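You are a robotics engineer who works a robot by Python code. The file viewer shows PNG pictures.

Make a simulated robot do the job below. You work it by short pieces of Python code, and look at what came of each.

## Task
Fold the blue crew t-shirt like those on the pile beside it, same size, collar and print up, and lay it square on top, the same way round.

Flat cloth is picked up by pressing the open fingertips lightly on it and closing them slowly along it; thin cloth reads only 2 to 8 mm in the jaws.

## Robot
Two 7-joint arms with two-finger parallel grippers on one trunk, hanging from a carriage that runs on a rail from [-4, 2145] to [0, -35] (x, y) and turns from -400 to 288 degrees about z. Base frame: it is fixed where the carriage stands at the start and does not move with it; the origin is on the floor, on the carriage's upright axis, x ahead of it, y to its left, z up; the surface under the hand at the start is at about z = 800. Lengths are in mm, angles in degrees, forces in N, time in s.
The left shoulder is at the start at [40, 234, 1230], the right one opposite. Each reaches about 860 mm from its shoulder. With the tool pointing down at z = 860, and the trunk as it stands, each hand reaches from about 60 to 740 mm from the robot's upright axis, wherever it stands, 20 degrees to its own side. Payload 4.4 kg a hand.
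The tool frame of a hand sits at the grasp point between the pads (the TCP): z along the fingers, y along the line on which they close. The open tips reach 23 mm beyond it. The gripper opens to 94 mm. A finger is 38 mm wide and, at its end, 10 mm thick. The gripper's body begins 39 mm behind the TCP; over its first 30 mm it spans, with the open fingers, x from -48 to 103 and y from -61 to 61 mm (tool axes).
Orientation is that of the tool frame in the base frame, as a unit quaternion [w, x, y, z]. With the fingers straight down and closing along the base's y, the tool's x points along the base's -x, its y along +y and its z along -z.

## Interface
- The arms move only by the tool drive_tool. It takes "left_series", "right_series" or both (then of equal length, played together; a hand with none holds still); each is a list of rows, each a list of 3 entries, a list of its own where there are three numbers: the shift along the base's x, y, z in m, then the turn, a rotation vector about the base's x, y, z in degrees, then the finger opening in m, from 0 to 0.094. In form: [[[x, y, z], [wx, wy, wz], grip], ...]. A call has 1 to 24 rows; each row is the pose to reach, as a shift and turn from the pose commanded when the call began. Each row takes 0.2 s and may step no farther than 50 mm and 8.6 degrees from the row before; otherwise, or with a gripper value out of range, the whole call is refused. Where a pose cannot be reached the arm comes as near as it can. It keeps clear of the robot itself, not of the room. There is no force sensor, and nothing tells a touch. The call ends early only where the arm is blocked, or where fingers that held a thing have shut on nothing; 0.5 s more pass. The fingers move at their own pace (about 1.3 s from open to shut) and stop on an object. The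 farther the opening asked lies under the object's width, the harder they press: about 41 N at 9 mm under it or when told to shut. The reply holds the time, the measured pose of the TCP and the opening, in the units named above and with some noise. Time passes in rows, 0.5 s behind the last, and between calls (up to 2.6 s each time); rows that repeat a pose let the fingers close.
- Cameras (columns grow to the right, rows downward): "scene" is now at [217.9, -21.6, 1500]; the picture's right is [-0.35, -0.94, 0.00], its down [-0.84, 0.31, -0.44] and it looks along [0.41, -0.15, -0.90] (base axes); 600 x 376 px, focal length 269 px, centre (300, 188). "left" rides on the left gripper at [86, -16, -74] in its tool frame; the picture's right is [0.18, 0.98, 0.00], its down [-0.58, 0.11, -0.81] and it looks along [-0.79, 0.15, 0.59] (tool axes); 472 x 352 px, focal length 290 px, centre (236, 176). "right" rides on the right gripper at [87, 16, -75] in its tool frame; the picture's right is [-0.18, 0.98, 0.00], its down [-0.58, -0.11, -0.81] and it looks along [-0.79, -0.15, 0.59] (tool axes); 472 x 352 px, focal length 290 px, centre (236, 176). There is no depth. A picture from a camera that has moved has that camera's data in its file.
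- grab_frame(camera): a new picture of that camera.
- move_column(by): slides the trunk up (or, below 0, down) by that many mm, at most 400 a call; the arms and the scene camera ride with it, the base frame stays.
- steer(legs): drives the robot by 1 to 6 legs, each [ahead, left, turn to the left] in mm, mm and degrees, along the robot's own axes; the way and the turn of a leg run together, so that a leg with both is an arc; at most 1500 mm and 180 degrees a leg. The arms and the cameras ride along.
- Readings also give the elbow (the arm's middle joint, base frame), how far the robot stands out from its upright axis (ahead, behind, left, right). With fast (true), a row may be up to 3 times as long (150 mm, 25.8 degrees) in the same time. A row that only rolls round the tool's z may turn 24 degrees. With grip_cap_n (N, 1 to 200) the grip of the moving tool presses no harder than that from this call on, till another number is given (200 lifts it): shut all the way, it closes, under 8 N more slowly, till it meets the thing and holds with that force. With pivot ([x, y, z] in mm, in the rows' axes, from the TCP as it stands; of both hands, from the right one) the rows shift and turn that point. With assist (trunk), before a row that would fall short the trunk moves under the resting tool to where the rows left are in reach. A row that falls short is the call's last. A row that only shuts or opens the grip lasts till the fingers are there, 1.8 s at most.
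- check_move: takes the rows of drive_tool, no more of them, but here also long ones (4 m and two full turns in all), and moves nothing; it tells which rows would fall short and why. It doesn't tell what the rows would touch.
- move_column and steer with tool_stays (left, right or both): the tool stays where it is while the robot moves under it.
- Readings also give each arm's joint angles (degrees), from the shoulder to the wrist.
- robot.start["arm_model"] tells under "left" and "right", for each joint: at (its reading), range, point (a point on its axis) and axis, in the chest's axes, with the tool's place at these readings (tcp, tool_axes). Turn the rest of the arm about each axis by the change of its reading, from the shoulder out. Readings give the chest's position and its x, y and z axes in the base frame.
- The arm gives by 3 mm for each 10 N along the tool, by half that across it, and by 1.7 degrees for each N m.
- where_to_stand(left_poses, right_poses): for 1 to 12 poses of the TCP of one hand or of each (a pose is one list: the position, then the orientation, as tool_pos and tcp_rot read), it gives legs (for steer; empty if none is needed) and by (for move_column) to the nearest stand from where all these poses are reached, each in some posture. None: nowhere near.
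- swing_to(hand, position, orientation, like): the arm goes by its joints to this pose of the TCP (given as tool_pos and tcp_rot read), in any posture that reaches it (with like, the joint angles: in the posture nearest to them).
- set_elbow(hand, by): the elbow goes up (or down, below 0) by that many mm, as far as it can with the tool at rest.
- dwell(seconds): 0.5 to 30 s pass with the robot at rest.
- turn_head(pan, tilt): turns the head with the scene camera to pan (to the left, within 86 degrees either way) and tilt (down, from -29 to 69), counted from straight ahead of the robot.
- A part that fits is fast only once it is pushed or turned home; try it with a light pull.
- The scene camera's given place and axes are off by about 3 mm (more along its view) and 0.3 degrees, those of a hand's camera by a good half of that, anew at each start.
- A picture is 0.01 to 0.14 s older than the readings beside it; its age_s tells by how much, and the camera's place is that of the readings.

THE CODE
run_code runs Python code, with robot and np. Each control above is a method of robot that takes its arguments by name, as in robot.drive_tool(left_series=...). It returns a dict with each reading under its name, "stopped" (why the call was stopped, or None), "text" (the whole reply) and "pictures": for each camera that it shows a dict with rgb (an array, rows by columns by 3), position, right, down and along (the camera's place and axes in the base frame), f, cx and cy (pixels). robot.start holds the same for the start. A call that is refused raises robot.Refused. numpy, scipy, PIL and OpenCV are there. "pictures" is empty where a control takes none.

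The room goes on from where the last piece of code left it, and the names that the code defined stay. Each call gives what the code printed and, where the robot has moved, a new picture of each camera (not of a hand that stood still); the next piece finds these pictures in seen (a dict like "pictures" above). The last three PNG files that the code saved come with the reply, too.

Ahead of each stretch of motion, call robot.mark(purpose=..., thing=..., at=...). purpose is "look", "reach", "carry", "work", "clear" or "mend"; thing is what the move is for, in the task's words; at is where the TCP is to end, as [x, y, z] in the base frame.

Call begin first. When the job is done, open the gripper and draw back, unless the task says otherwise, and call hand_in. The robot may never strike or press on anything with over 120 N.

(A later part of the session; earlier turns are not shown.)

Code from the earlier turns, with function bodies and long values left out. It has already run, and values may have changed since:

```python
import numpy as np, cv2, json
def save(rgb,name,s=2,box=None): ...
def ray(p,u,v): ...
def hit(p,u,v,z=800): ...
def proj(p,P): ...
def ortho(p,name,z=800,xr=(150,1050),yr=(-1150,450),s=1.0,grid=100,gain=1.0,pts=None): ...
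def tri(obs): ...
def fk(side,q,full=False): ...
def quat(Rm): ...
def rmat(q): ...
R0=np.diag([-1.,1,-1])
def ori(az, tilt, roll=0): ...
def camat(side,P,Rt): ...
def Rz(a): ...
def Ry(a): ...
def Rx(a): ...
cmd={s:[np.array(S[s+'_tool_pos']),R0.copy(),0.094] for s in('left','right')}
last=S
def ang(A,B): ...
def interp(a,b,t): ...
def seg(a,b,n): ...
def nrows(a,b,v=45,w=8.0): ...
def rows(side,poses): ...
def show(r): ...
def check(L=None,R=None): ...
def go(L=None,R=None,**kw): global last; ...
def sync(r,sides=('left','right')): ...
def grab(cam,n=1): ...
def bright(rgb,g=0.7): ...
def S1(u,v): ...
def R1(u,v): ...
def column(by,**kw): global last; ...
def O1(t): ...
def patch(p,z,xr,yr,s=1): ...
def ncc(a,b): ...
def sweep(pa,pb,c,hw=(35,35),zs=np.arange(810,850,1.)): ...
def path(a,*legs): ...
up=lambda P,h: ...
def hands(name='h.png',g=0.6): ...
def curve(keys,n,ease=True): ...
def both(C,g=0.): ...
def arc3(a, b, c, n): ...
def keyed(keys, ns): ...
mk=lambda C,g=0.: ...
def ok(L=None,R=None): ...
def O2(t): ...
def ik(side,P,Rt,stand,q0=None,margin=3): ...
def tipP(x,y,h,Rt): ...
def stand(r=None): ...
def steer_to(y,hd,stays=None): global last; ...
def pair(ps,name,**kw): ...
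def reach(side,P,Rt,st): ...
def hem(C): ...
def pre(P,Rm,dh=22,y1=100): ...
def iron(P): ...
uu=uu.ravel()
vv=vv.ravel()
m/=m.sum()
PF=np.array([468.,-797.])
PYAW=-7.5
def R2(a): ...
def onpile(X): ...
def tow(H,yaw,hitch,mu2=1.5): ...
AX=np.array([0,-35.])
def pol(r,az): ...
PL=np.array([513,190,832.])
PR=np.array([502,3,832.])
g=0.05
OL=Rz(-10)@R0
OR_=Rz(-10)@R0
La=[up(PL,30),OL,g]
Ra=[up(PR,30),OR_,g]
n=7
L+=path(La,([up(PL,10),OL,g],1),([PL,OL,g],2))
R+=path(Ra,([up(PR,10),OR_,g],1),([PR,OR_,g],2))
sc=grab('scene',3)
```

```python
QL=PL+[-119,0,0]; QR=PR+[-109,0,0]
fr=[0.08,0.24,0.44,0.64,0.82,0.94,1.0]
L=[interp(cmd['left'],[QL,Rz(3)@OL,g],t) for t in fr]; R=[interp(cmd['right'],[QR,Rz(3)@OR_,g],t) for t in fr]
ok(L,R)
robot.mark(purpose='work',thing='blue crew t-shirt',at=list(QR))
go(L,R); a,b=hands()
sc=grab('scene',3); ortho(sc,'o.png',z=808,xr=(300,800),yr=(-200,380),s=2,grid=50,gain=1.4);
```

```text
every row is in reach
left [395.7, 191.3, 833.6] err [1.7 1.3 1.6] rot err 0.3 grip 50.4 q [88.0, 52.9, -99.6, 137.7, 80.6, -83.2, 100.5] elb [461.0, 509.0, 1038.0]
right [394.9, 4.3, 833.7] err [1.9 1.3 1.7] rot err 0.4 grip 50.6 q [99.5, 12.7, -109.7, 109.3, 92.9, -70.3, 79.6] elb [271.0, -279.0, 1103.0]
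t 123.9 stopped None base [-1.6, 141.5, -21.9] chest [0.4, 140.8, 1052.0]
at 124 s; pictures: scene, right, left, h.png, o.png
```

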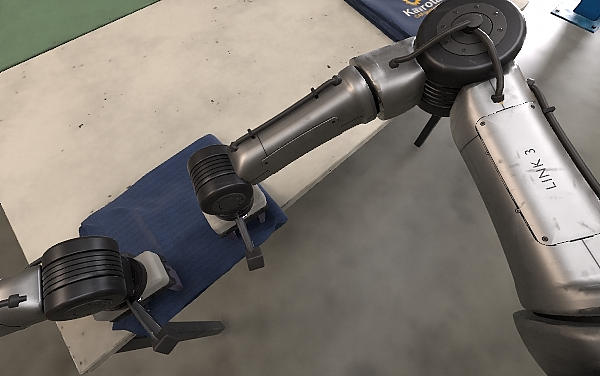

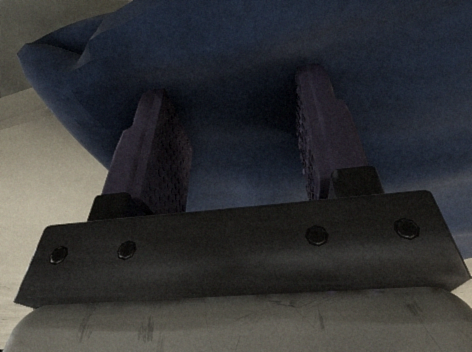

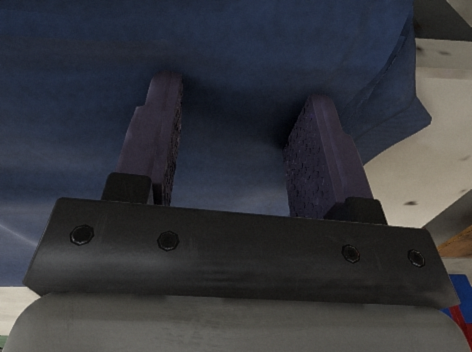

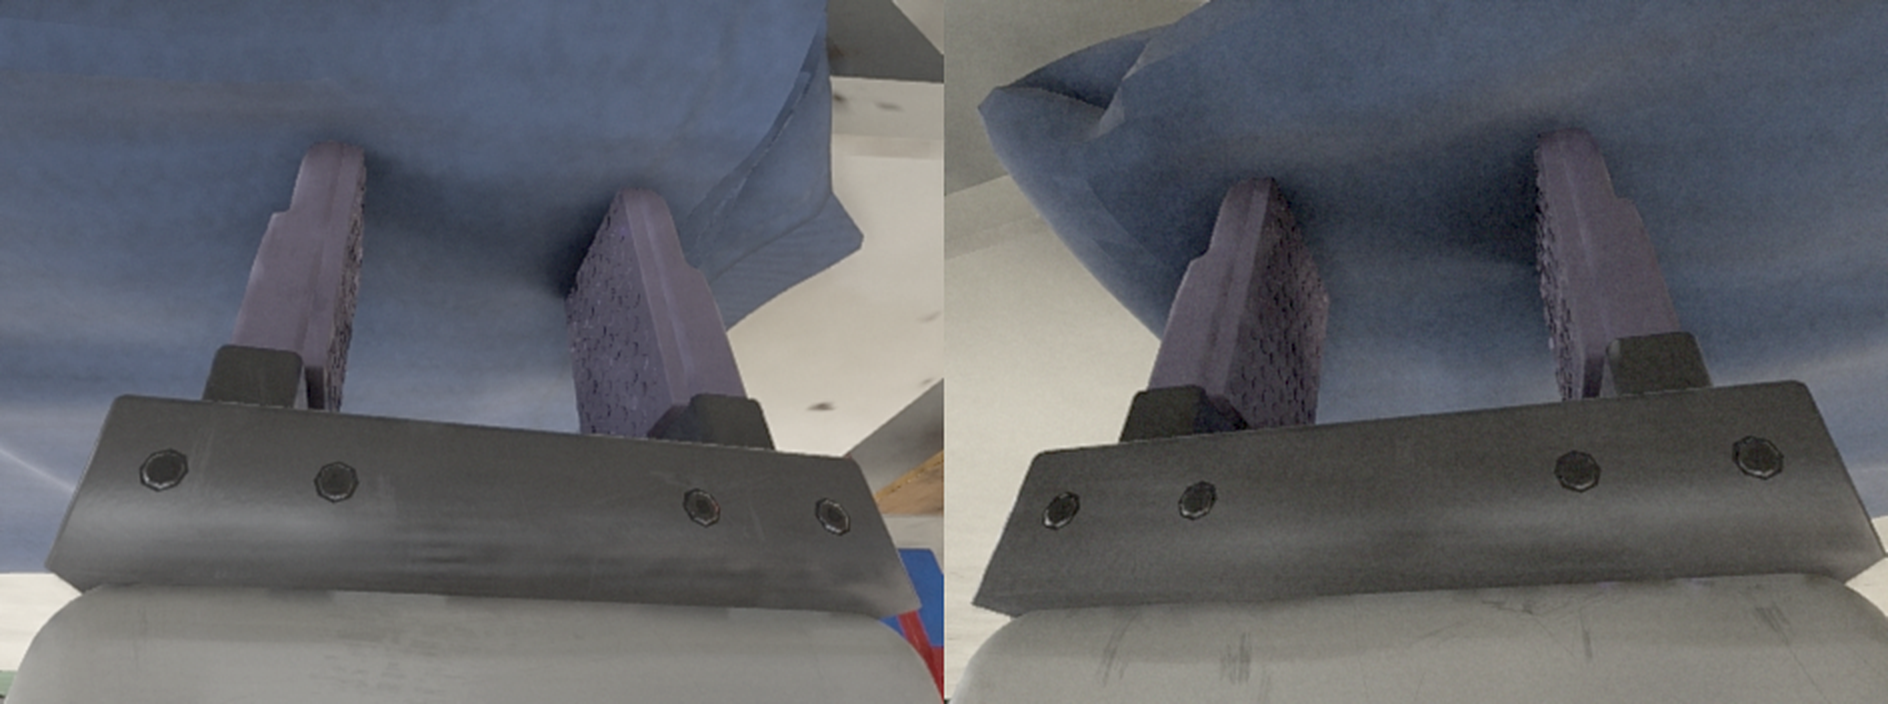

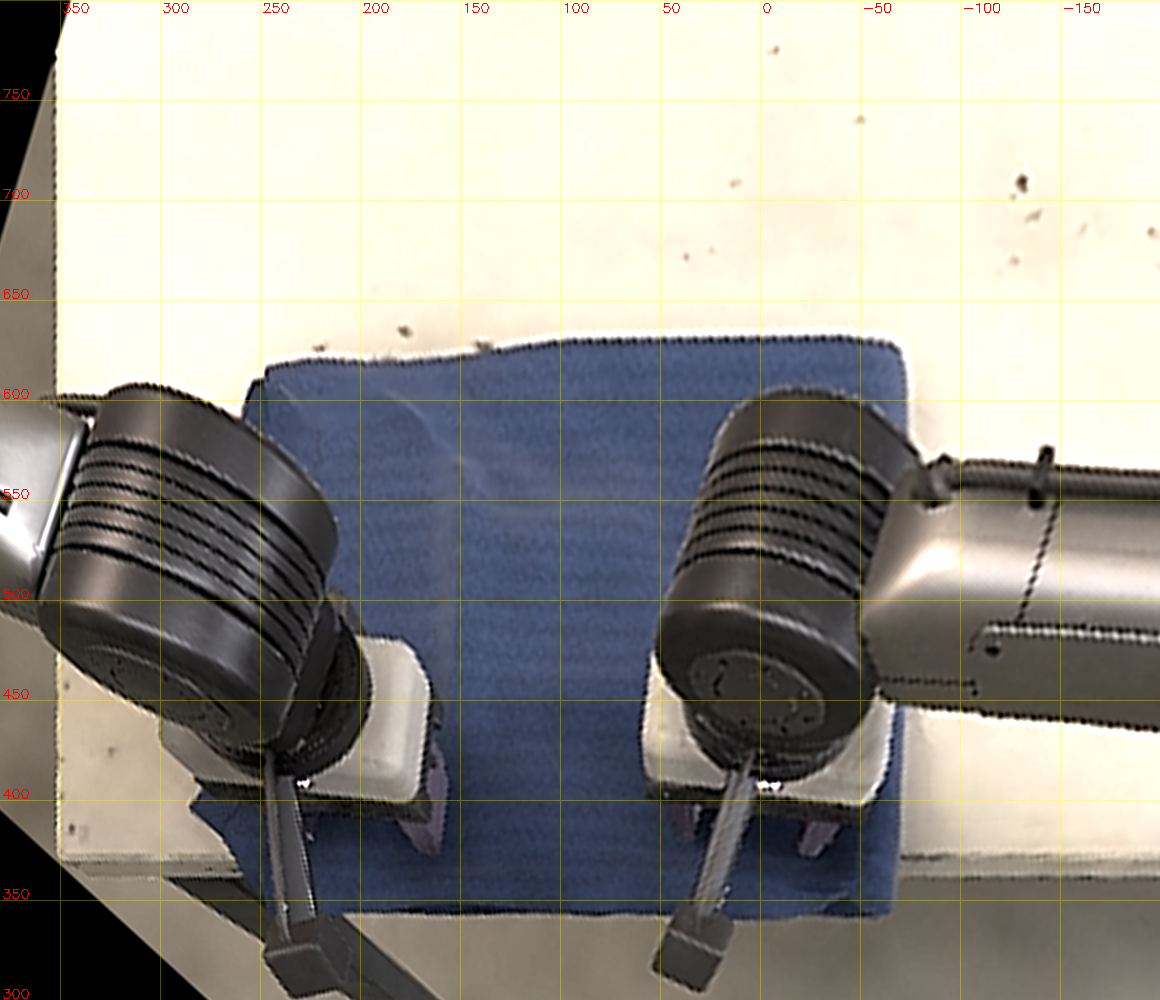

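```python
def OT(az,t): return Rz(az)@O1(t)
def tcp(tip,Rm): return np.array(tip,float)-23*Rm[:,2]
for st in ((80,0,1160),(60,0,1140),(100,0,1180)):
    print(st)
    for nm,side,tip,az,t in (('preL','left',(315,215,806),0,70),('L','left',(366,215,806),0,70),('preR','right',(320,-22,806),20,70),('R','right',(365,-5,806),20,70),
        ('topL','left',(560,215,1080),0,62),('topR','right',(560,-5,1080),20,62),('endL','left',(820,215,845),0,58),('endR','right',(820,-5,845),20,58)):
        Rm=OT(az,t); e,q=ik(side,tcp(tip,Rm),Rm,st,q0=[70,40,-70,100,60,-40,0 if side=='left' else 100]); print('  ',nm,round(e),q.round())
```

```text
(80, 0, 1160)
   preL 0 [  29.   41. -101.  136.  -48.  -99.    3.]
   L 0 [ 35.  41. -99. 132. -40. -95.   4.]
   preR 0 [  0.  44. -66. 136. -46. -58. 160.]
   R 0 [  8.  40. -66. 132. -39. -58. 158.]
   topL 0 [ 86.  41. -84. 127.  28. -88.  -6.]
   topR 0 [ 64.  35. -57. 126.  29. -80. 144.]
   endL 0 [ 72.  13. -92.  47.  23. -35. -17.]
   endR 0 [ 64.  10. -69.  42.  42. -25. 113.]
(60, 0, 1140)
   preL 0 [ 29.  46. -99. 140. -48. -98.   1.]
   L 0 [ 34.  46. -96. 137. -40. -93.   2.]
   preR 0 [  5.  41. -70. 139. -44. -64. 157.]
   R 0 [ 11.  37. -68. 134. -37. -64. 155.]
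   topL 0 [ 88.  44. -82. 128.  31. -87.  -8.]
   topR 0 [ 70.  33. -61. 124.  31. -81. 148.]
   endL 0 [ 73.  17. -92.  51.  25. -37. -19.]
   endR 0 [ 65.   9. -69.  44.  39. -28. 116.]
(100, 0, 1180)
   preL 0 [ 24.  38. -96. 131. -50. -96.   1.]
   L 0 [ 30.  38. -95. 128. -43. -92.   3.]
   preR 0 [  2.  48. -69. 134. -49. -57. 168.]
   R 0 [  4.  42. -62. 130. -41. -53. 161.]
   topL 0 [ 85.  38. -86. 126.  25. -90.  -3.]
   topR 0 [ 62.  40. -60. 126.  28. -75. 145.]
   endL 0 [ 70.   9. -93.  41.  22. -34. -15.]
   endR 0 [ 63.  11. -69.  40.  46. -22. 108.]
at 124 s; pictures: none, as the robot has not moved
```

```python
def OTR(az,t): return Rz(az)@Ry(-t)@ori(90,0)
robot.mark(purpose='reach',thing='blue crew t-shirt',at=[344,215,814])
column(110); sync(last)
steer_to(70,0,'both')
g=0.08
Lp=[tcp((312,215,806),OT(0,70)),OT(0,70),g]; Rp=[tcp((314,-25,806),OTR(20,70)),OTR(20,70),g]
n=15
L=arc3(cmd['left'],[275,210,945],Lp,n); R=arc3(cmd['right'],[275,-25,945],Rp,n)
for p in L+R: p[2]=g
print(ang(cmd['left'][1],Lp[1]),ang(cmd['right'][1],Rp[1]))
def low(p):
    pts=[p[0]+p[1]@np.array([a,b,23]) for a in(-19,19) for b in(-50,50)]+[p[0]+p[1]@np.array([a,b,-39]) for a in(-48,103) for b in(-61,61)]
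    pts=np.array(pts); k=pts[:,0]>332
    return pts[k,2].min().round() if k.any() else None
print([low(p) for p in L]); print([low(p) for p in R])
check(L,R);
```

```text
left [394.6, 191.7, 942.2] err [0.6 1.7 0.2] rot err 0.3 grip 50.2 q [88.7, 52.9, -100.3, 137.7, 81.0, -82.9, 100.6] elb [462.0, 509.0, 1149.0]
right [393.7, 4.4, 941.9] err [ 0.7  1.4 -0.1] rot err 0.2 grip 50.6 q [100.2, 12.5, -110.4, 109.3, 93.5, -69.7, 79.5] elb [271.0, -277.9, 1215.0]
t 126.1 stopped None base [-1.6, 141.5, -21.9] chest [-0.1, 140.9, 1159.9]
left [394.5, 192.9, 942.2] err [-0.1  1.2  0. ] rot err 0.3 grip 50.2 q [88.3, 38.4, -98.7, 125.8, 83.3, -83.0, 81.1] elb [352.0, 514.0, 1148.0]
right [393.3, 5.9, 942.0] err [-0.4  1.5  0.1] rot err 0.4 grip 50.6 q [102.1, 25.6, -113.8, 122.0, 89.8, -68.5, 101.0] elb [384.0, -299.0, 1223.0]
t 130.3 stopped None base [-0.5, 76.4, -0.0] chest [-0.3, 71.4, 1161.7]
stand [-3.0000e-01  7.1400e+01 -0.0000e+00  1.1617e+03]
104.53211175742042 129.2389395796579
[np.float64(915.0), np.float64(909.0), np.float64(908.0), np.float64(901.0), np.float64(923.0), np.float64(921.0), np.float64(918.0), np.float64(915.0), np.float64(918.0), np.float64(911.0), np.float64(903.0), np.float64(893.0), np.float64(882.0), None, None]
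[np.float64(915.0), np.float64(909.0), np.float64(910.0), np.float64(905.0), np.float64(897.0), np.float64(918.0), np.float64(916.0), np.float64(912.0), np.float64(908.0), np.float64(902.0), np.float64(895.0), np.float64(887.0), np.float64(877.0), np.float64(866.0), np.float64(853.0)]
left hand would fall short: row 6, 7, 8, 9, 10, 11, 12, 13, 14, 15 (row 6: joint 4 at its end (1 is at the shoulder); short by 10.0 mm and 6.0 degrees; another posture of the arm reaches the last pose; with assist the robot looks for a place from which the rows are in reach)
right hand would fall short: row 7, 8, 9, 10, 11, 12, 13, 14, 15 (row 7: joint 4 at its end (1 is at the shoulder); short by 8.0 mm and 5.0 degrees; another posture of the arm reaches the last pose; with assist the robot looks for a place from which the rows are in reach)
at 130 s; pictures: scene, right, left
```

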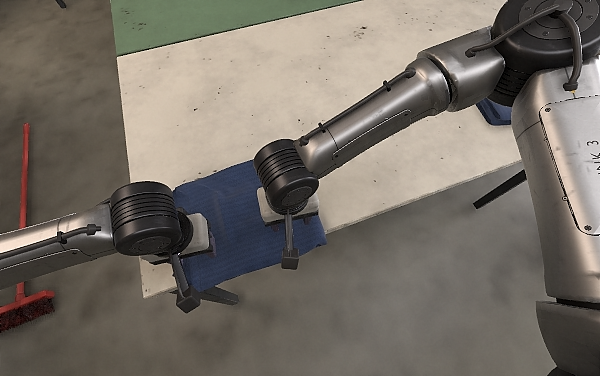

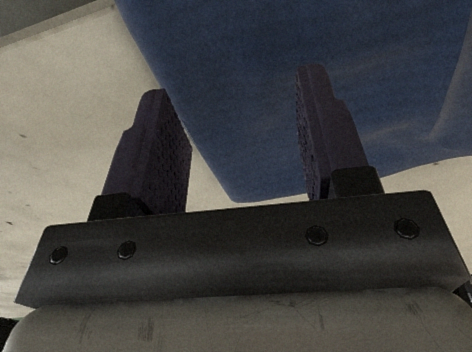

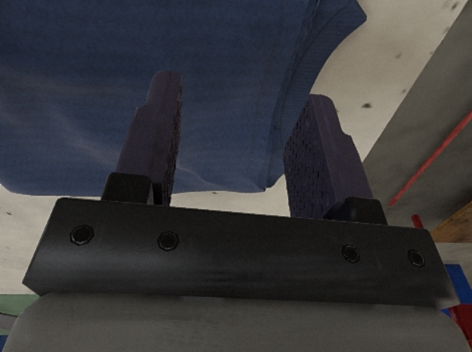

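```python
for e in (135,140,144):
    P,Rt,pts=fk('left',[0,0,0,e,0,0,0],True); print(e,np.linalg.norm(pts[5]-pts[1]).round())
ns=[3,4,4,3,2]
#            x    z   tilt  yawfrac  open
K=keyed([(394,919,0,0,50),(345,880,5,0.25,50),(303,825,18,0.6,50),(300,785,42,0.9,60),(308,796,61,1,76),(312,806,70,1,80)],ns)
def side_path(y0,y1,yaw0,yaw1,az):
    out=[]
    for x,z,t,f,w in K:
        Rm=Rz(az*f)@Ry(-t)@Rz(yaw0+(yaw1-yaw0)*f)@R0
        out.append([tcp((x,y0+(y1-y0)*f,z),Rm),Rm,w/1000])
    return out
L=side_path(193,215,-7,-90,0); R=side_path(6,-25,-7,90,20)
print([round(ang(a[1],b[1]),1) for a,b in zip([cmd['right']]+R,R)])
def clear(p):
    w=p[2]*500+10
    pts=[p[0]+p[1]@np.array([a,b,23]) for a in(-19,19) for b in(-w,w)]+[p[0]+p[1]@np.array([a,b,-39]) for a in(-48,103) for b in(-61,61)]
    pts=np.array(pts); return np.maximum(343-pts[:,0],pts[:,2]-825).min().round()
print([int(clear(p)) for p in L]); print([int(clear(p)) for p in R])
check(L,R);
```

```text
135 329.0
140 302.0
144 280.0
[np.float64(9.5), np.float64(9.9), np.float64(10.1), np.float64(10.5), np.float64(10.9), np.float64(10.9), np.float64(10.6), np.float64(10.9), np.float64(11.4), np.float64(10.8), np.float64(9.1), np.float64(8.3), np.float64(7.8), np.float64(6.1), np.float64(4.9), np.float64(4.1)]
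[81, 67, 52, 40, 28, 21, 12, 4, 6, 9, 12, 12, 12, 13, 21, 28]
[81, 67, 53, 41, 27, 19, 12, 5, 8, 10, 10, 9, 7, 13, 21, 28]
every row is in reach
at 130 s; pictures: scene
```

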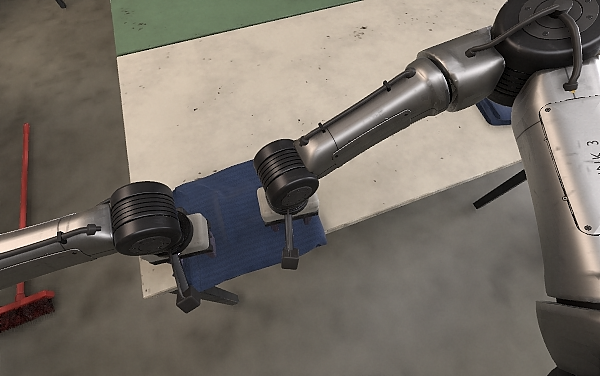

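```python
ns=[4,6,6,4,2]
K=keyed([(394,919,0,0,50),(343,882,5,0.25,36),(300,826,18,0.6,36),(297,785,42,0.9,50),(306,796,61,1,72),(312,806,70,1,80)],ns)
L=side_path(193,215,-7,-90,0); R=side_path(6,-25,-7,90,20)
print(max(ang(a[1],b[1]) for a,b in zip([cmd['right']]+R,R)),min(clear(p) for p in L+R))
ok(L,R)
go(L,R); a,b=hands()
sc=grab('scene',3); ortho(sc,'o.png',z=808,xr=(250,700),yr=(-200,380),s=2,grid=50,gain=1.4);
```

```text
7.499458591410324 11.0
left hand would fall short: row 10, 11, 12 (row 10: joint 4 at its end (1 is at the shoulder); short by 5.0 mm and 3.0 degrees; another posture of the arm reaches the last pose; with assist the robot looks for a place from which the rows are in reach)
Traceback (most recent call last):
  File "code55", line 6, in <module>
    ok(L,R)
    ~~^^^^^
  File "code30", line 4, in ok
    r=check(L,R); assert 'every row is in reach' in r['text']
                         ^^^^^^^^^^^^^^^^^^^^^^^^^^^^^^^^^^^^
AssertionError
at 130 s; pictures: scene
```

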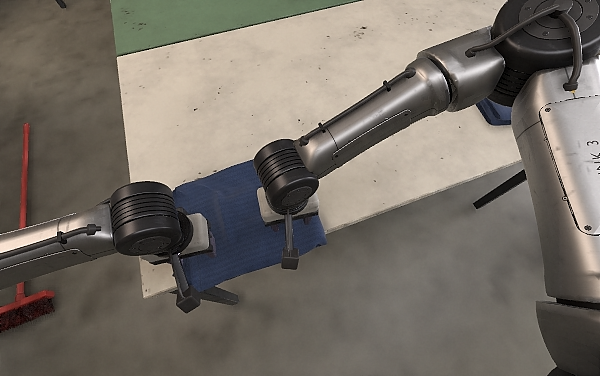

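```python
ns=[4,6,6,4,2]
K=keyed([(394,919,0,0,50),(345,880,3,0.25,34),(304,820,12,0.6,32),(299,778,39,0.9,46),(306,793,60,1,72),(312,806,70,1,80)],ns)
L=side_path(193,215,-7,-90,0); R=side_path(6,-25,-7,90,20)
print(max(ang(a[1],b[1]) for a,b in zip([cmd['right']]+R,R)),min(clear(p) for p in L+R))
ok(L,R)
go(L,R); a,b=hands()
sc=grab('scene',3); ortho(sc,'o.png',z=808,xr=(250,700),yr=(-200,380),s=2,grid=50,gain=1.4);
```

```text
7.896800407379716 8.0
every row is in reach
left [289.5, 215.4, 813.9] err [-0.9  0.4  0. ] rot err 0.3 grip 80.3 q [49.5, 36.0, -124.7, 136.3, -40.3, -112.1, 17.6] elb [270.0, 505.0, 942.0]
right [291.0, -32.8, 814.2] err [-0.7 -0.4  0.3] rot err 0.3 grip 80.3 q [54.8, 36.6, -129.1, 136.4, -43.3, -93.6, 14.0] elb [286.0, -367.0, 964.0]
t 135.2 stopped None base [-0.5, 76.4, -0.0] chest [-0.8, 71.4, 1162.0]
at 135 s; pictures: scene, right, left, h.png, o.png
```

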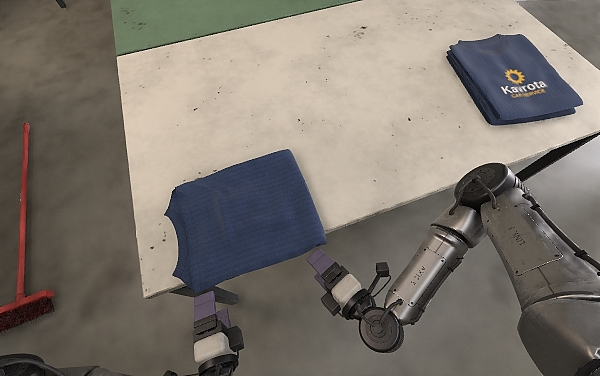

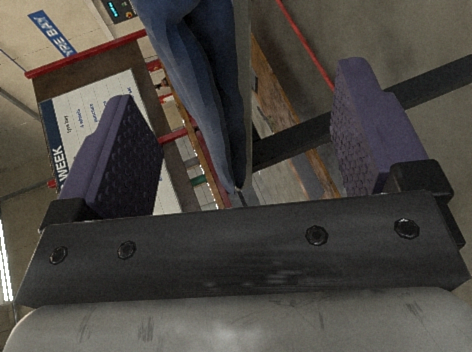

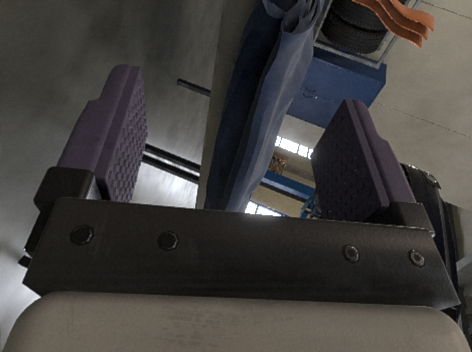

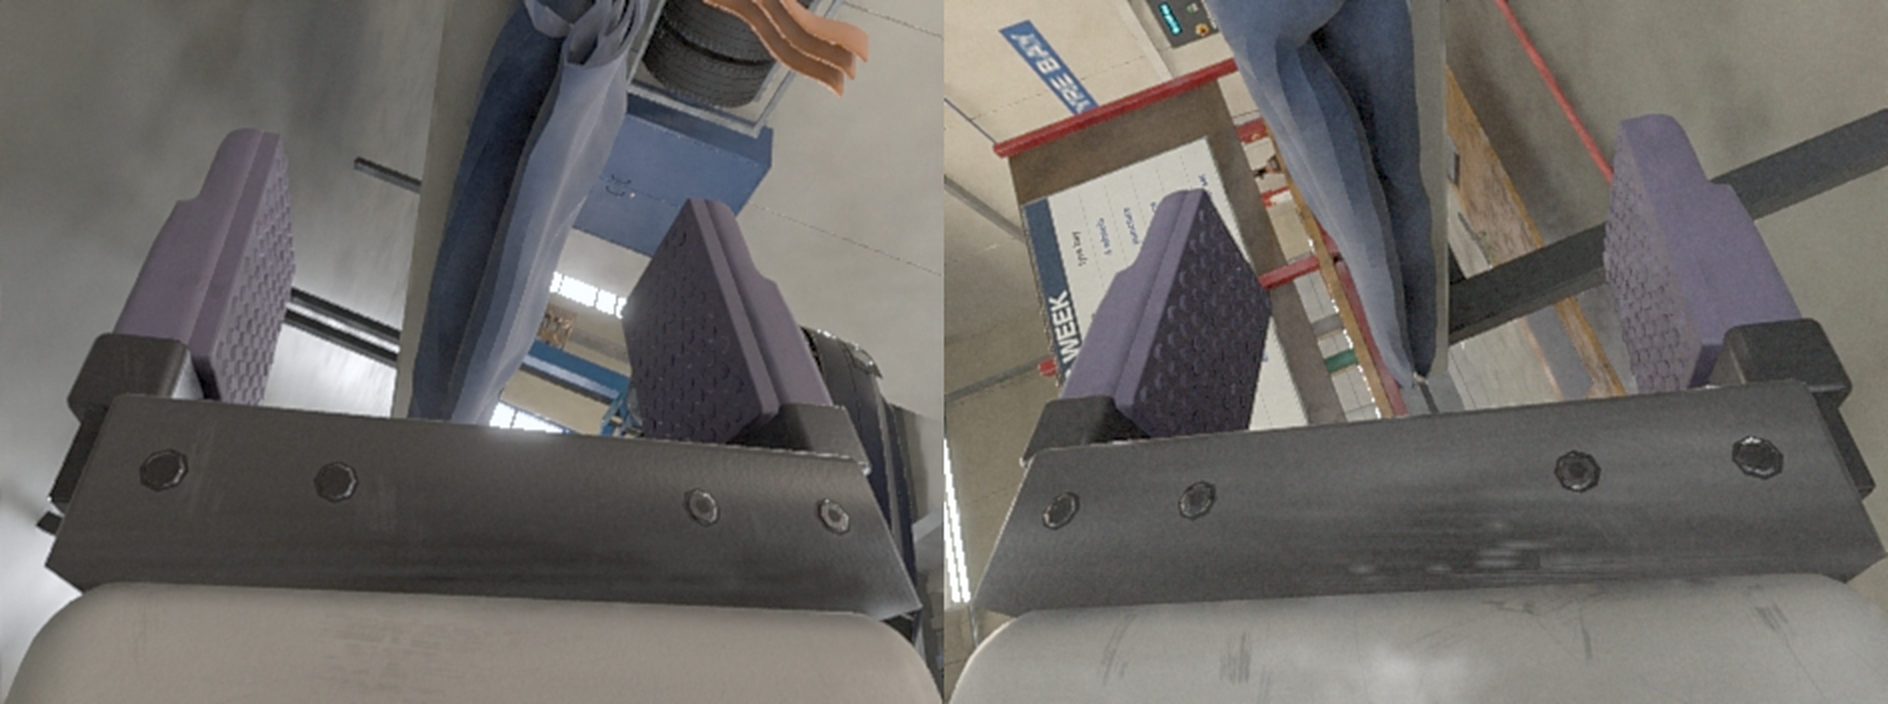

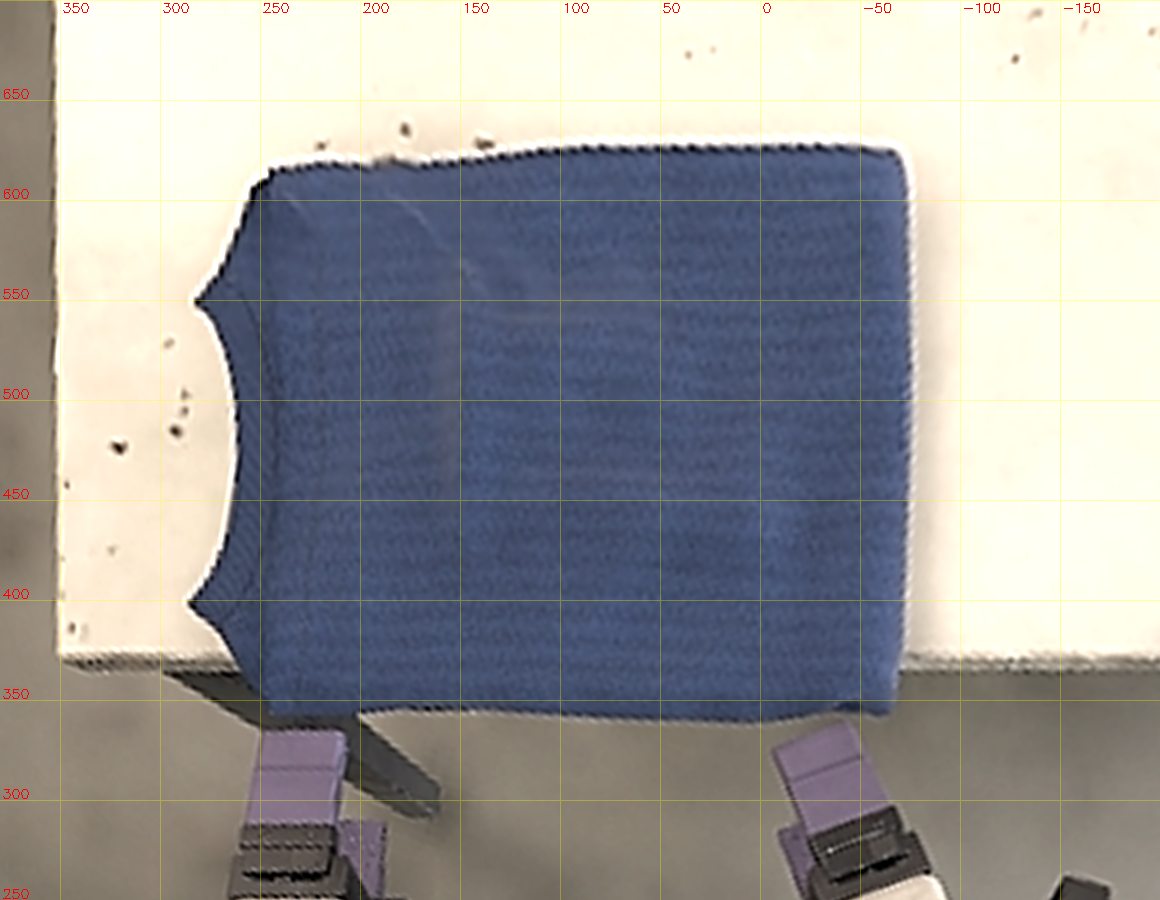

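```python
sc9=sc
OL=OT(0,70); OR_=OTR(20,70)
La=[tcp((365,216,807),OL),OL,0.08]; Ra=[tcp((363,-8,807),OR_),OR_,0.08]
L=seg(cmd['left'],La,3); R=seg(cmd['right'],Ra,3)
L+=[[La[0],OL,w] for w in(0.04,0.0)]; R+=[[Ra[0],OR_,w] for w in(0.04,0.0)]
ok(L,R)
robot.mark(purpose='reach',thing='blue crew t-shirt',at=list(Ra[0]))
go(L,R); a,b=hands()
sc=grab('scene',3); ortho(sc,'o.png',z=808,xr=(250,700),yr=(-200,380),s=2,grid=50,gain=1.4);
```

```text
every row is in reach
left [344.3, 216.3, 815.9] err [0.9 0.3 1. ] rot err 0.3 grip 6.9 q [48.6, 40.1, -113.9, 132.8, -36.2, -101.1, 14.6] elb [260.0, 525.0, 951.0]
right [343.5, -15.3, 816.2] err [0.8 0.1 1.3] rot err 0.2 grip 7.5 q [56.4, 36.4, -121.4, 131.8, -36.8, -86.2, 13.2] elb [295.0, -364.0, 973.0]
t 138.0 stopped None base [-0.5, 76.4, -0.0] chest [0.0, 71.5, 1162.1]
at 138 s; pictures: scene, right, left, h.png, o.png
```

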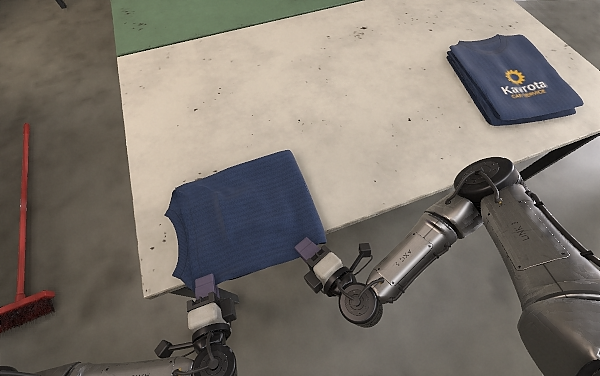

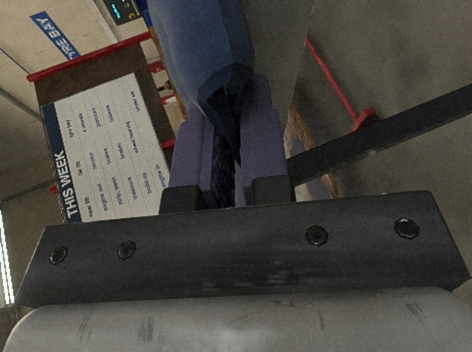

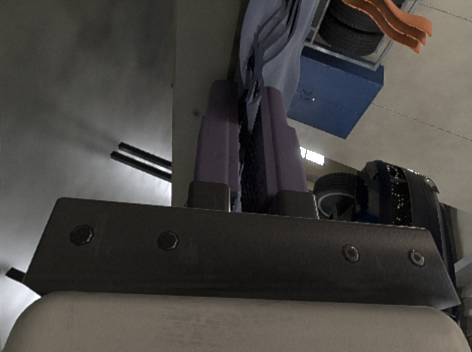

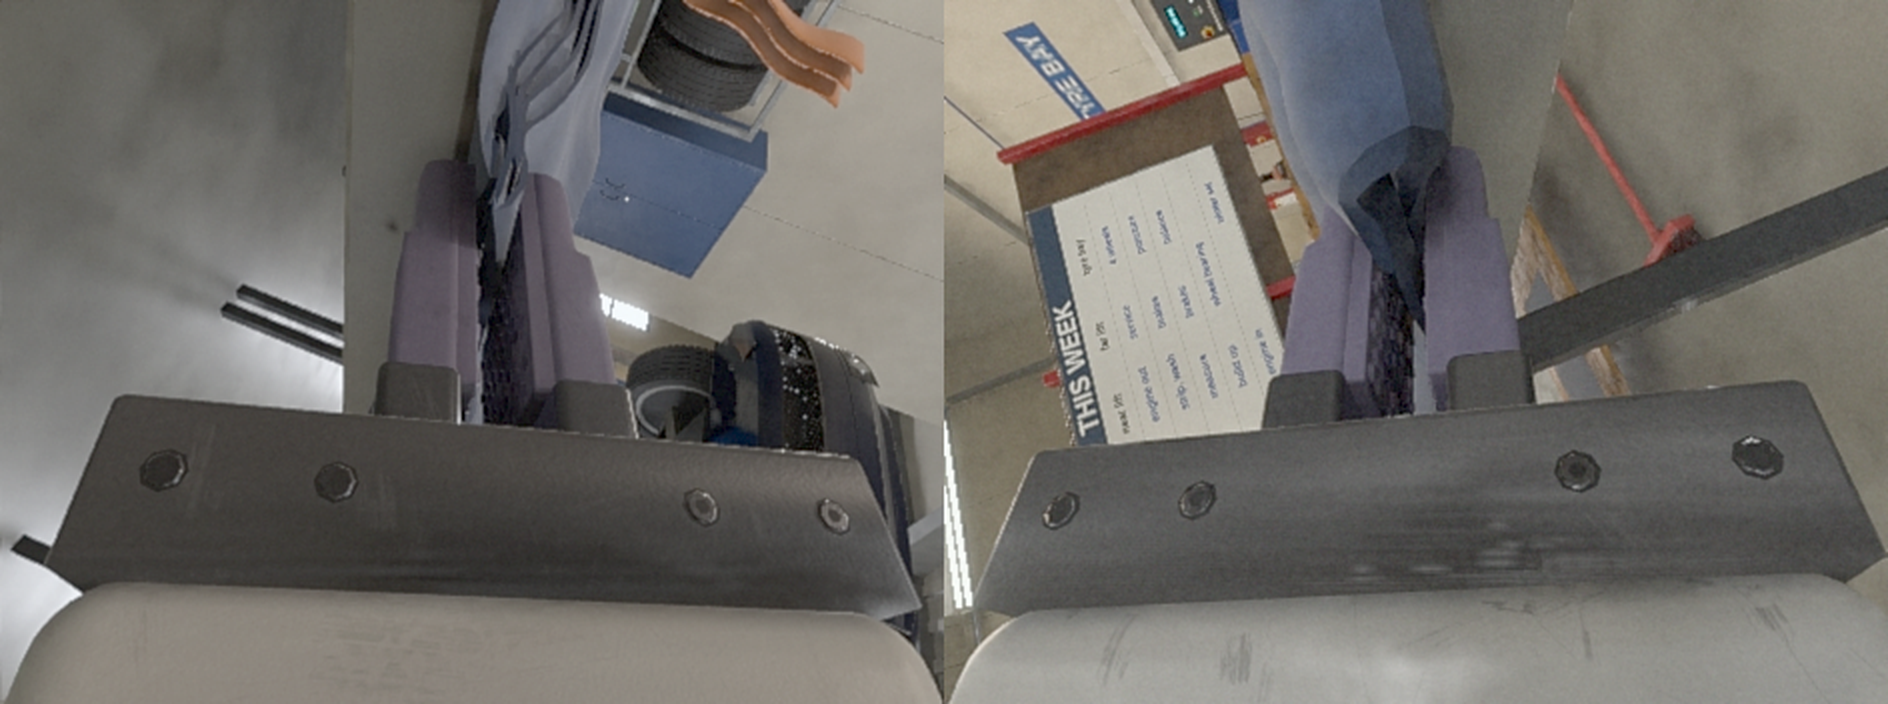

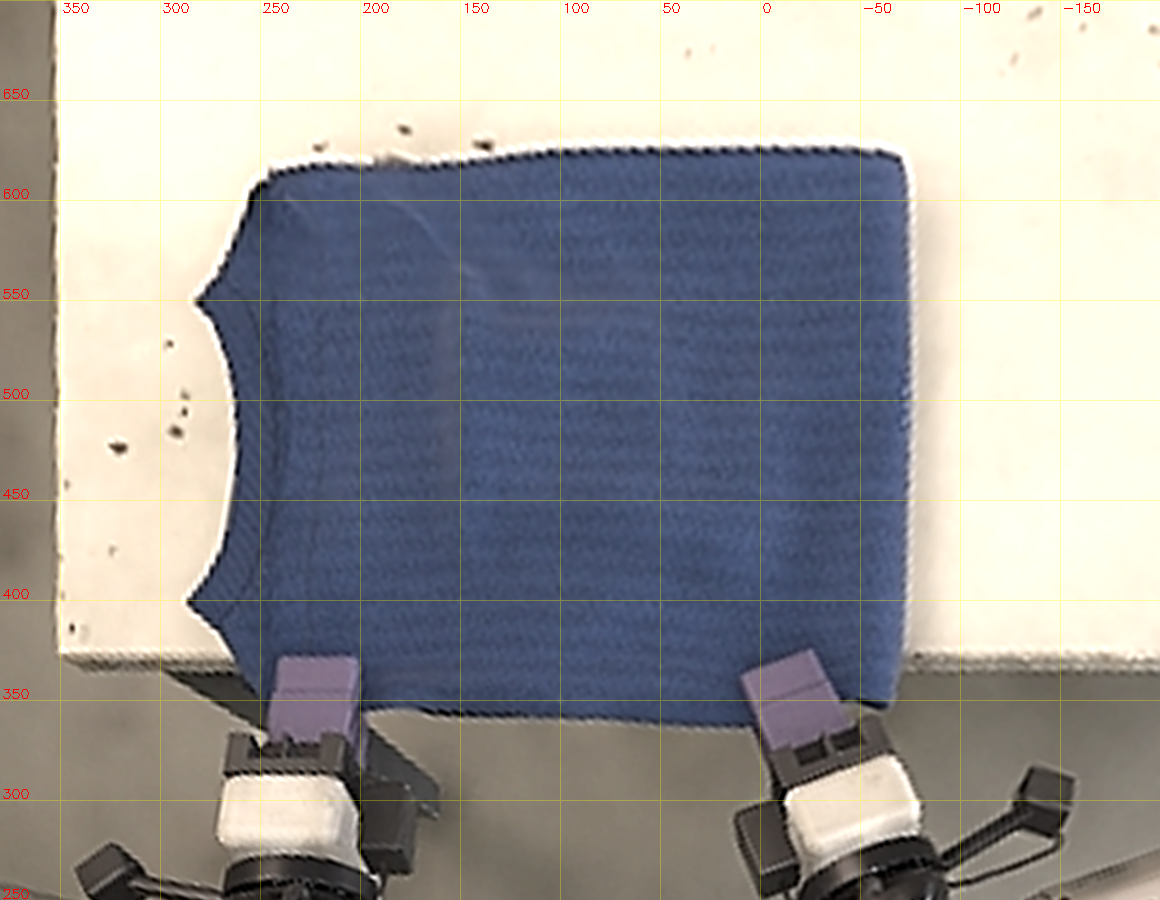

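```python
ns=[2,3,2,2,2,2,3,3,2]
K=keyed([(365,7,70),(382,62,64),(435,165,54),(482,242,48),(512,280,47),(562,258,48),(620,210,50),(715,125,54),(790,65,57),(815,52,58)],ns)
L=[[tcp((x,216,800+h),OT(0,t)),OT(0,t),0.] for x,h,t in K]
R=[[tcp((x-2,-8,800+h),OTR(20,t)),OTR(20,t),0.] for x,h,t in K]
print(max(np.linalg.norm(a[0]-b[0]) for a,b in zip([cmd['left']]+L,L)))
ok(L,R)
robot.mark(purpose='work',thing='blue crew t-shirt',at=list(R[-1][0]))
go(L,R); a,b=hands()
sc=grab('scene',3); save(bright(sc['rgb'],0.6),'s.png',3); ortho(sc,'o.png',z=815,xr=(450,950),yr=(-200,380),s=2,grid=50,gain=1.4);
```

```text
49.150337756147216
left hand would fall short: row 4, 5, 6, 7 (row 4: joint 4 at its end (1 is at the shoulder); short by 41.0 mm and 3.0 degrees; another posture of the arm reaches the last pose; with assist the robot looks for a place from which the rows are in reach)
Traceback (most recent call last):
  File "code58", line 7, in <module>
    ok(L,R)
    ~~^^^^^
  File "code30", line 4, in ok
    r=check(L,R); assert 'every row is in reach' in r['text']
                         ^^^^^^^^^^^^^^^^^^^^^^^^^^^^^^^^^^^^
AssertionError
at 138 s; pictures: scene
```

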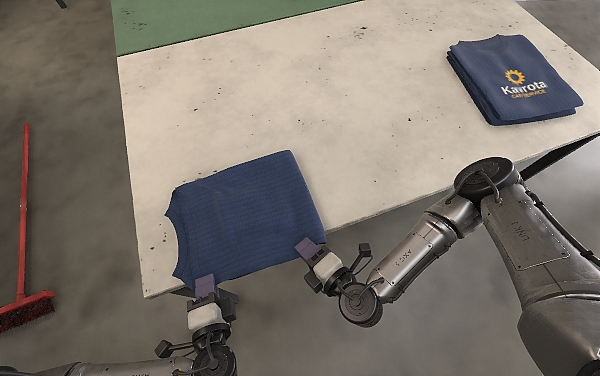

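```python
ns=[2,3,2,2,2,2,3,3,2]
K=keyed([(365,7,70),(388,55,56),(447,152,37),(494,228,30),(522,277,31),(570,257,36),(628,207,42),(718,123,51),(790,65,56),(815,52,58)],ns)
L=[[tcp((x,216,800+h),OT(0,t)),OT(0,t),0.] for x,h,t in K]
R=[[tcp((x-2,-8,800+h),OTR(20,t)),OTR(20,t),0.] for x,h,t in K]
print(max(np.linalg.norm(a[0]-b[0]) for a,b in zip([cmd['left']]+L,L)),max(ang(a[1],b[1]) for a,b in zip([cmd['left']]+L,L)))
check(L,R);
```

```text
48.04136794667199 7.148606465997765
every row is in reach
at 138 s; pictures: scene
```

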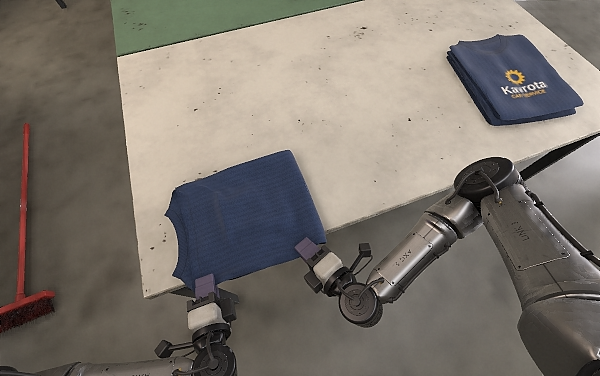

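```python
robot.mark(purpose='work',thing='blue crew t-shirt',at=list(R[-1][0]))
go(L,R); a,b=hands()
sc=grab('scene',3); save(bright(sc['rgb'],0.6),'s.png',3); ortho(sc,'o.png',z=815,xr=(450,950),yr=(-200,380),s=2,grid=50,gain=1.4);
```

```text
left [794.8, 216.5, 863.6] err [-0.7  0.5 -0.6] rot err 0.3 grip 6.6 q [68.1, 15.7, -82.6, 50.8, 20.0, -38.2, -23.3] elb [384.0, 377.0, 1028.0]
right [794.2, -14.3, 864.0] err [-0.5  0.4 -0.2] rot err 0.3 grip 7.0 q [74.1, 12.5, -97.3, 46.2, 43.9, -19.7, -41.4] elb [396.1, -214.0, 1056.0]
t 142.8 stopped None base [-0.5, 76.4, -0.0] chest [-0.7, 71.4, 1161.4]
at 143 s; pictures: scene, right, left, h.png, s.png, o.png
```

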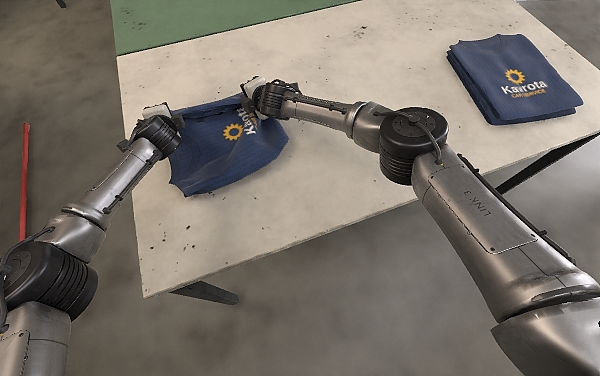

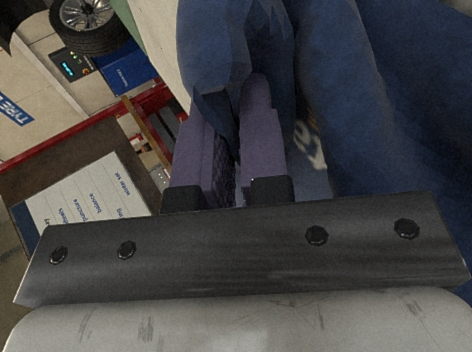

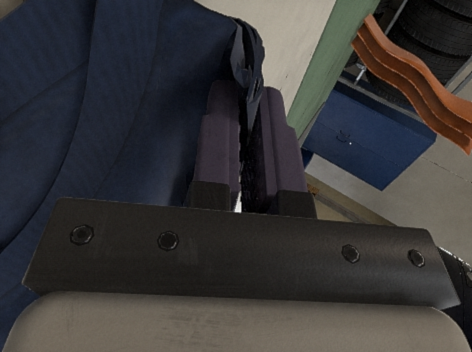

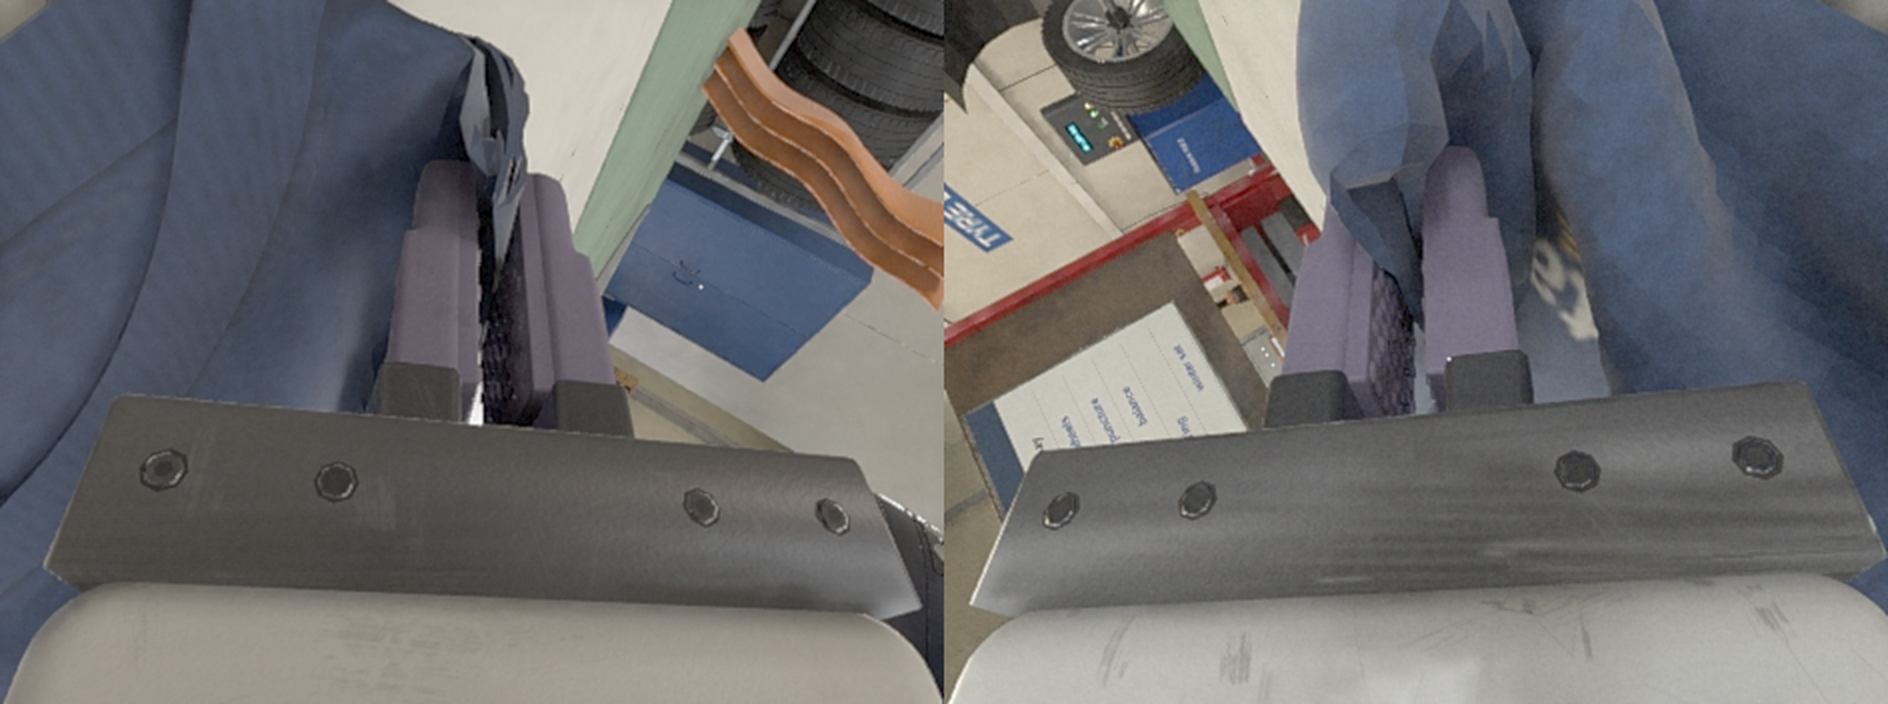

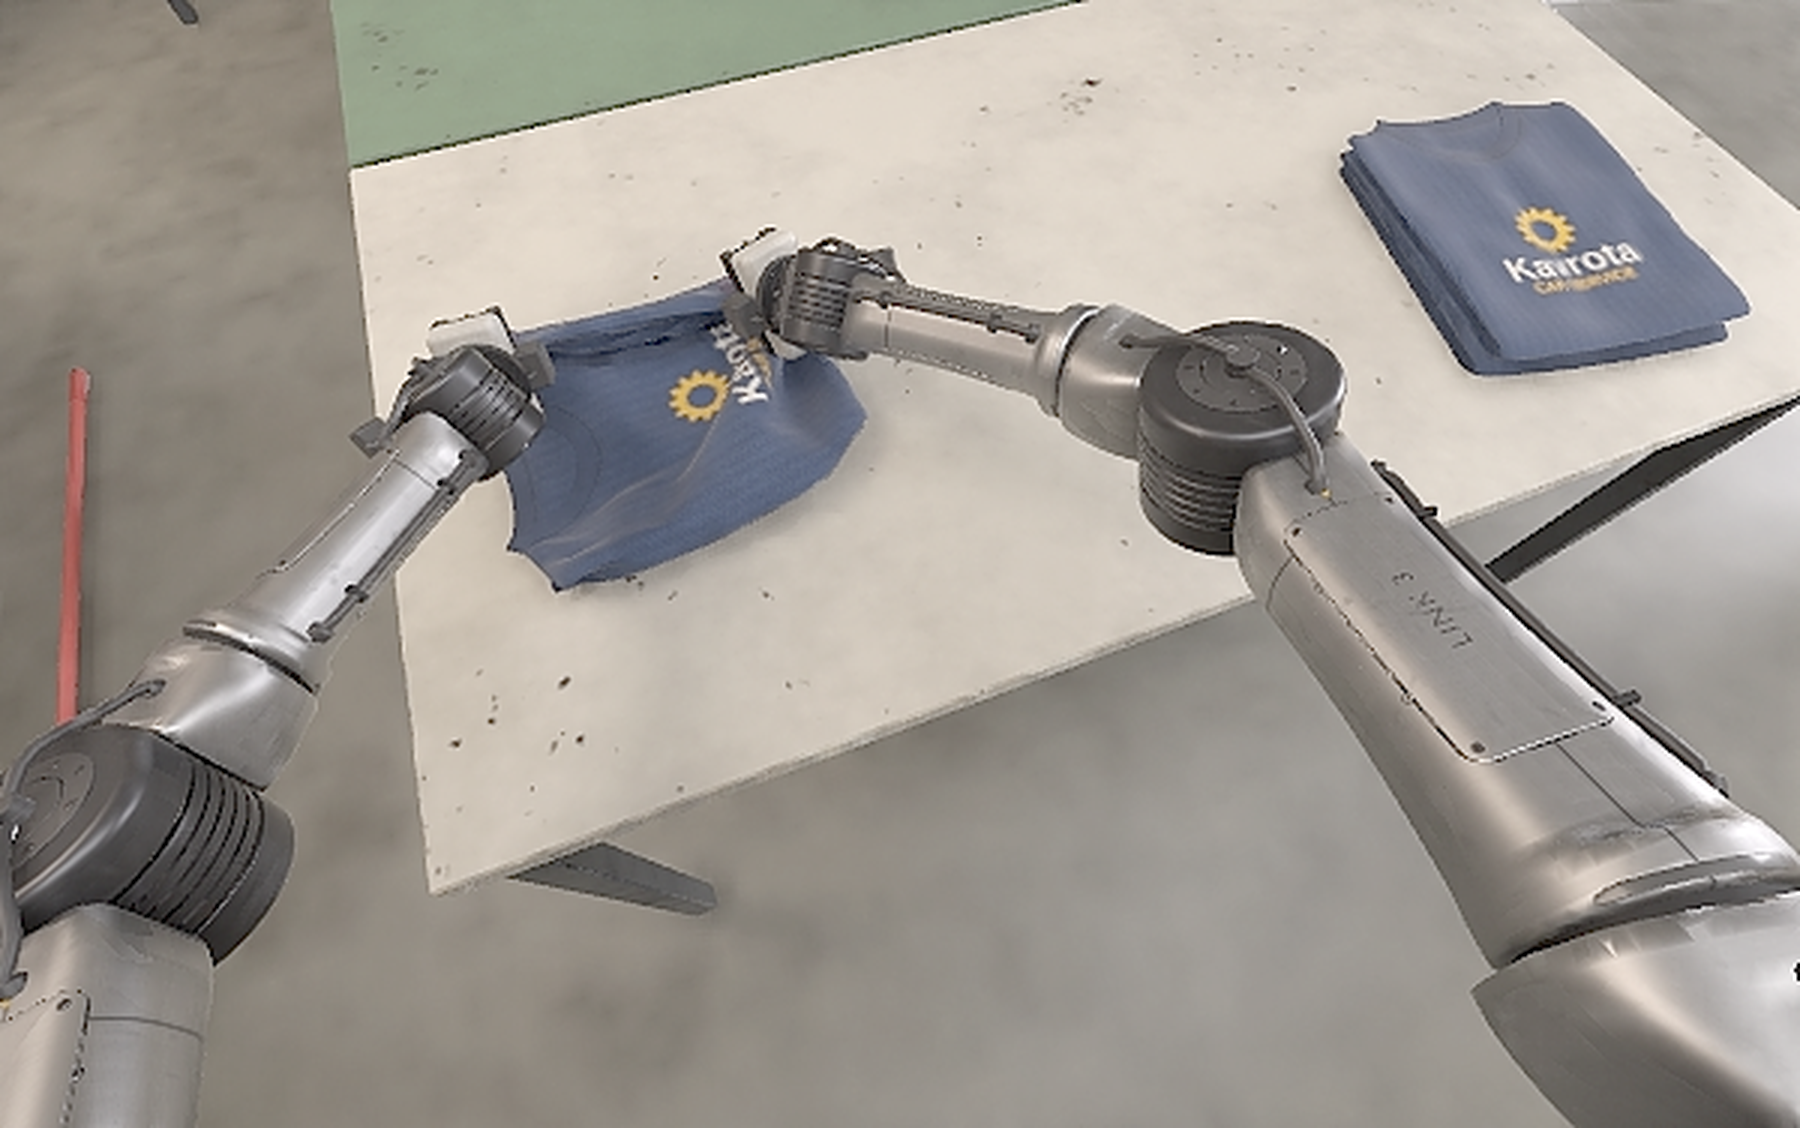

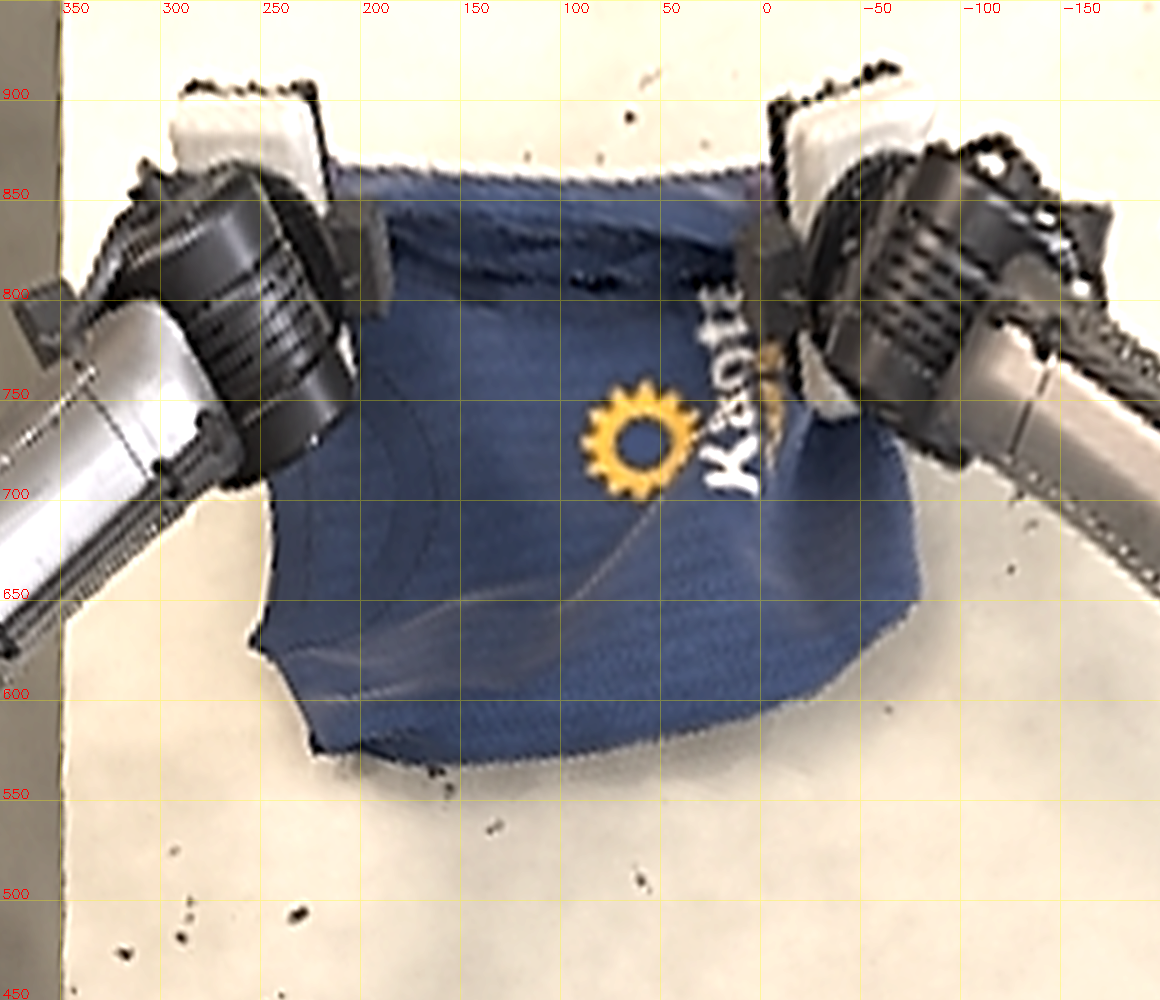

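```python
sc10=grab('scene',8); rc10=grab('right',4)
save(bright(sc10['rgb'],0.5),'s.png',11,(160,80,305,205))
save(bright(rc10['rgb'],0.5),'r.png',4,(150,0,472,240))
```

```text
at 143 s; pictures: s.png, r.png
```

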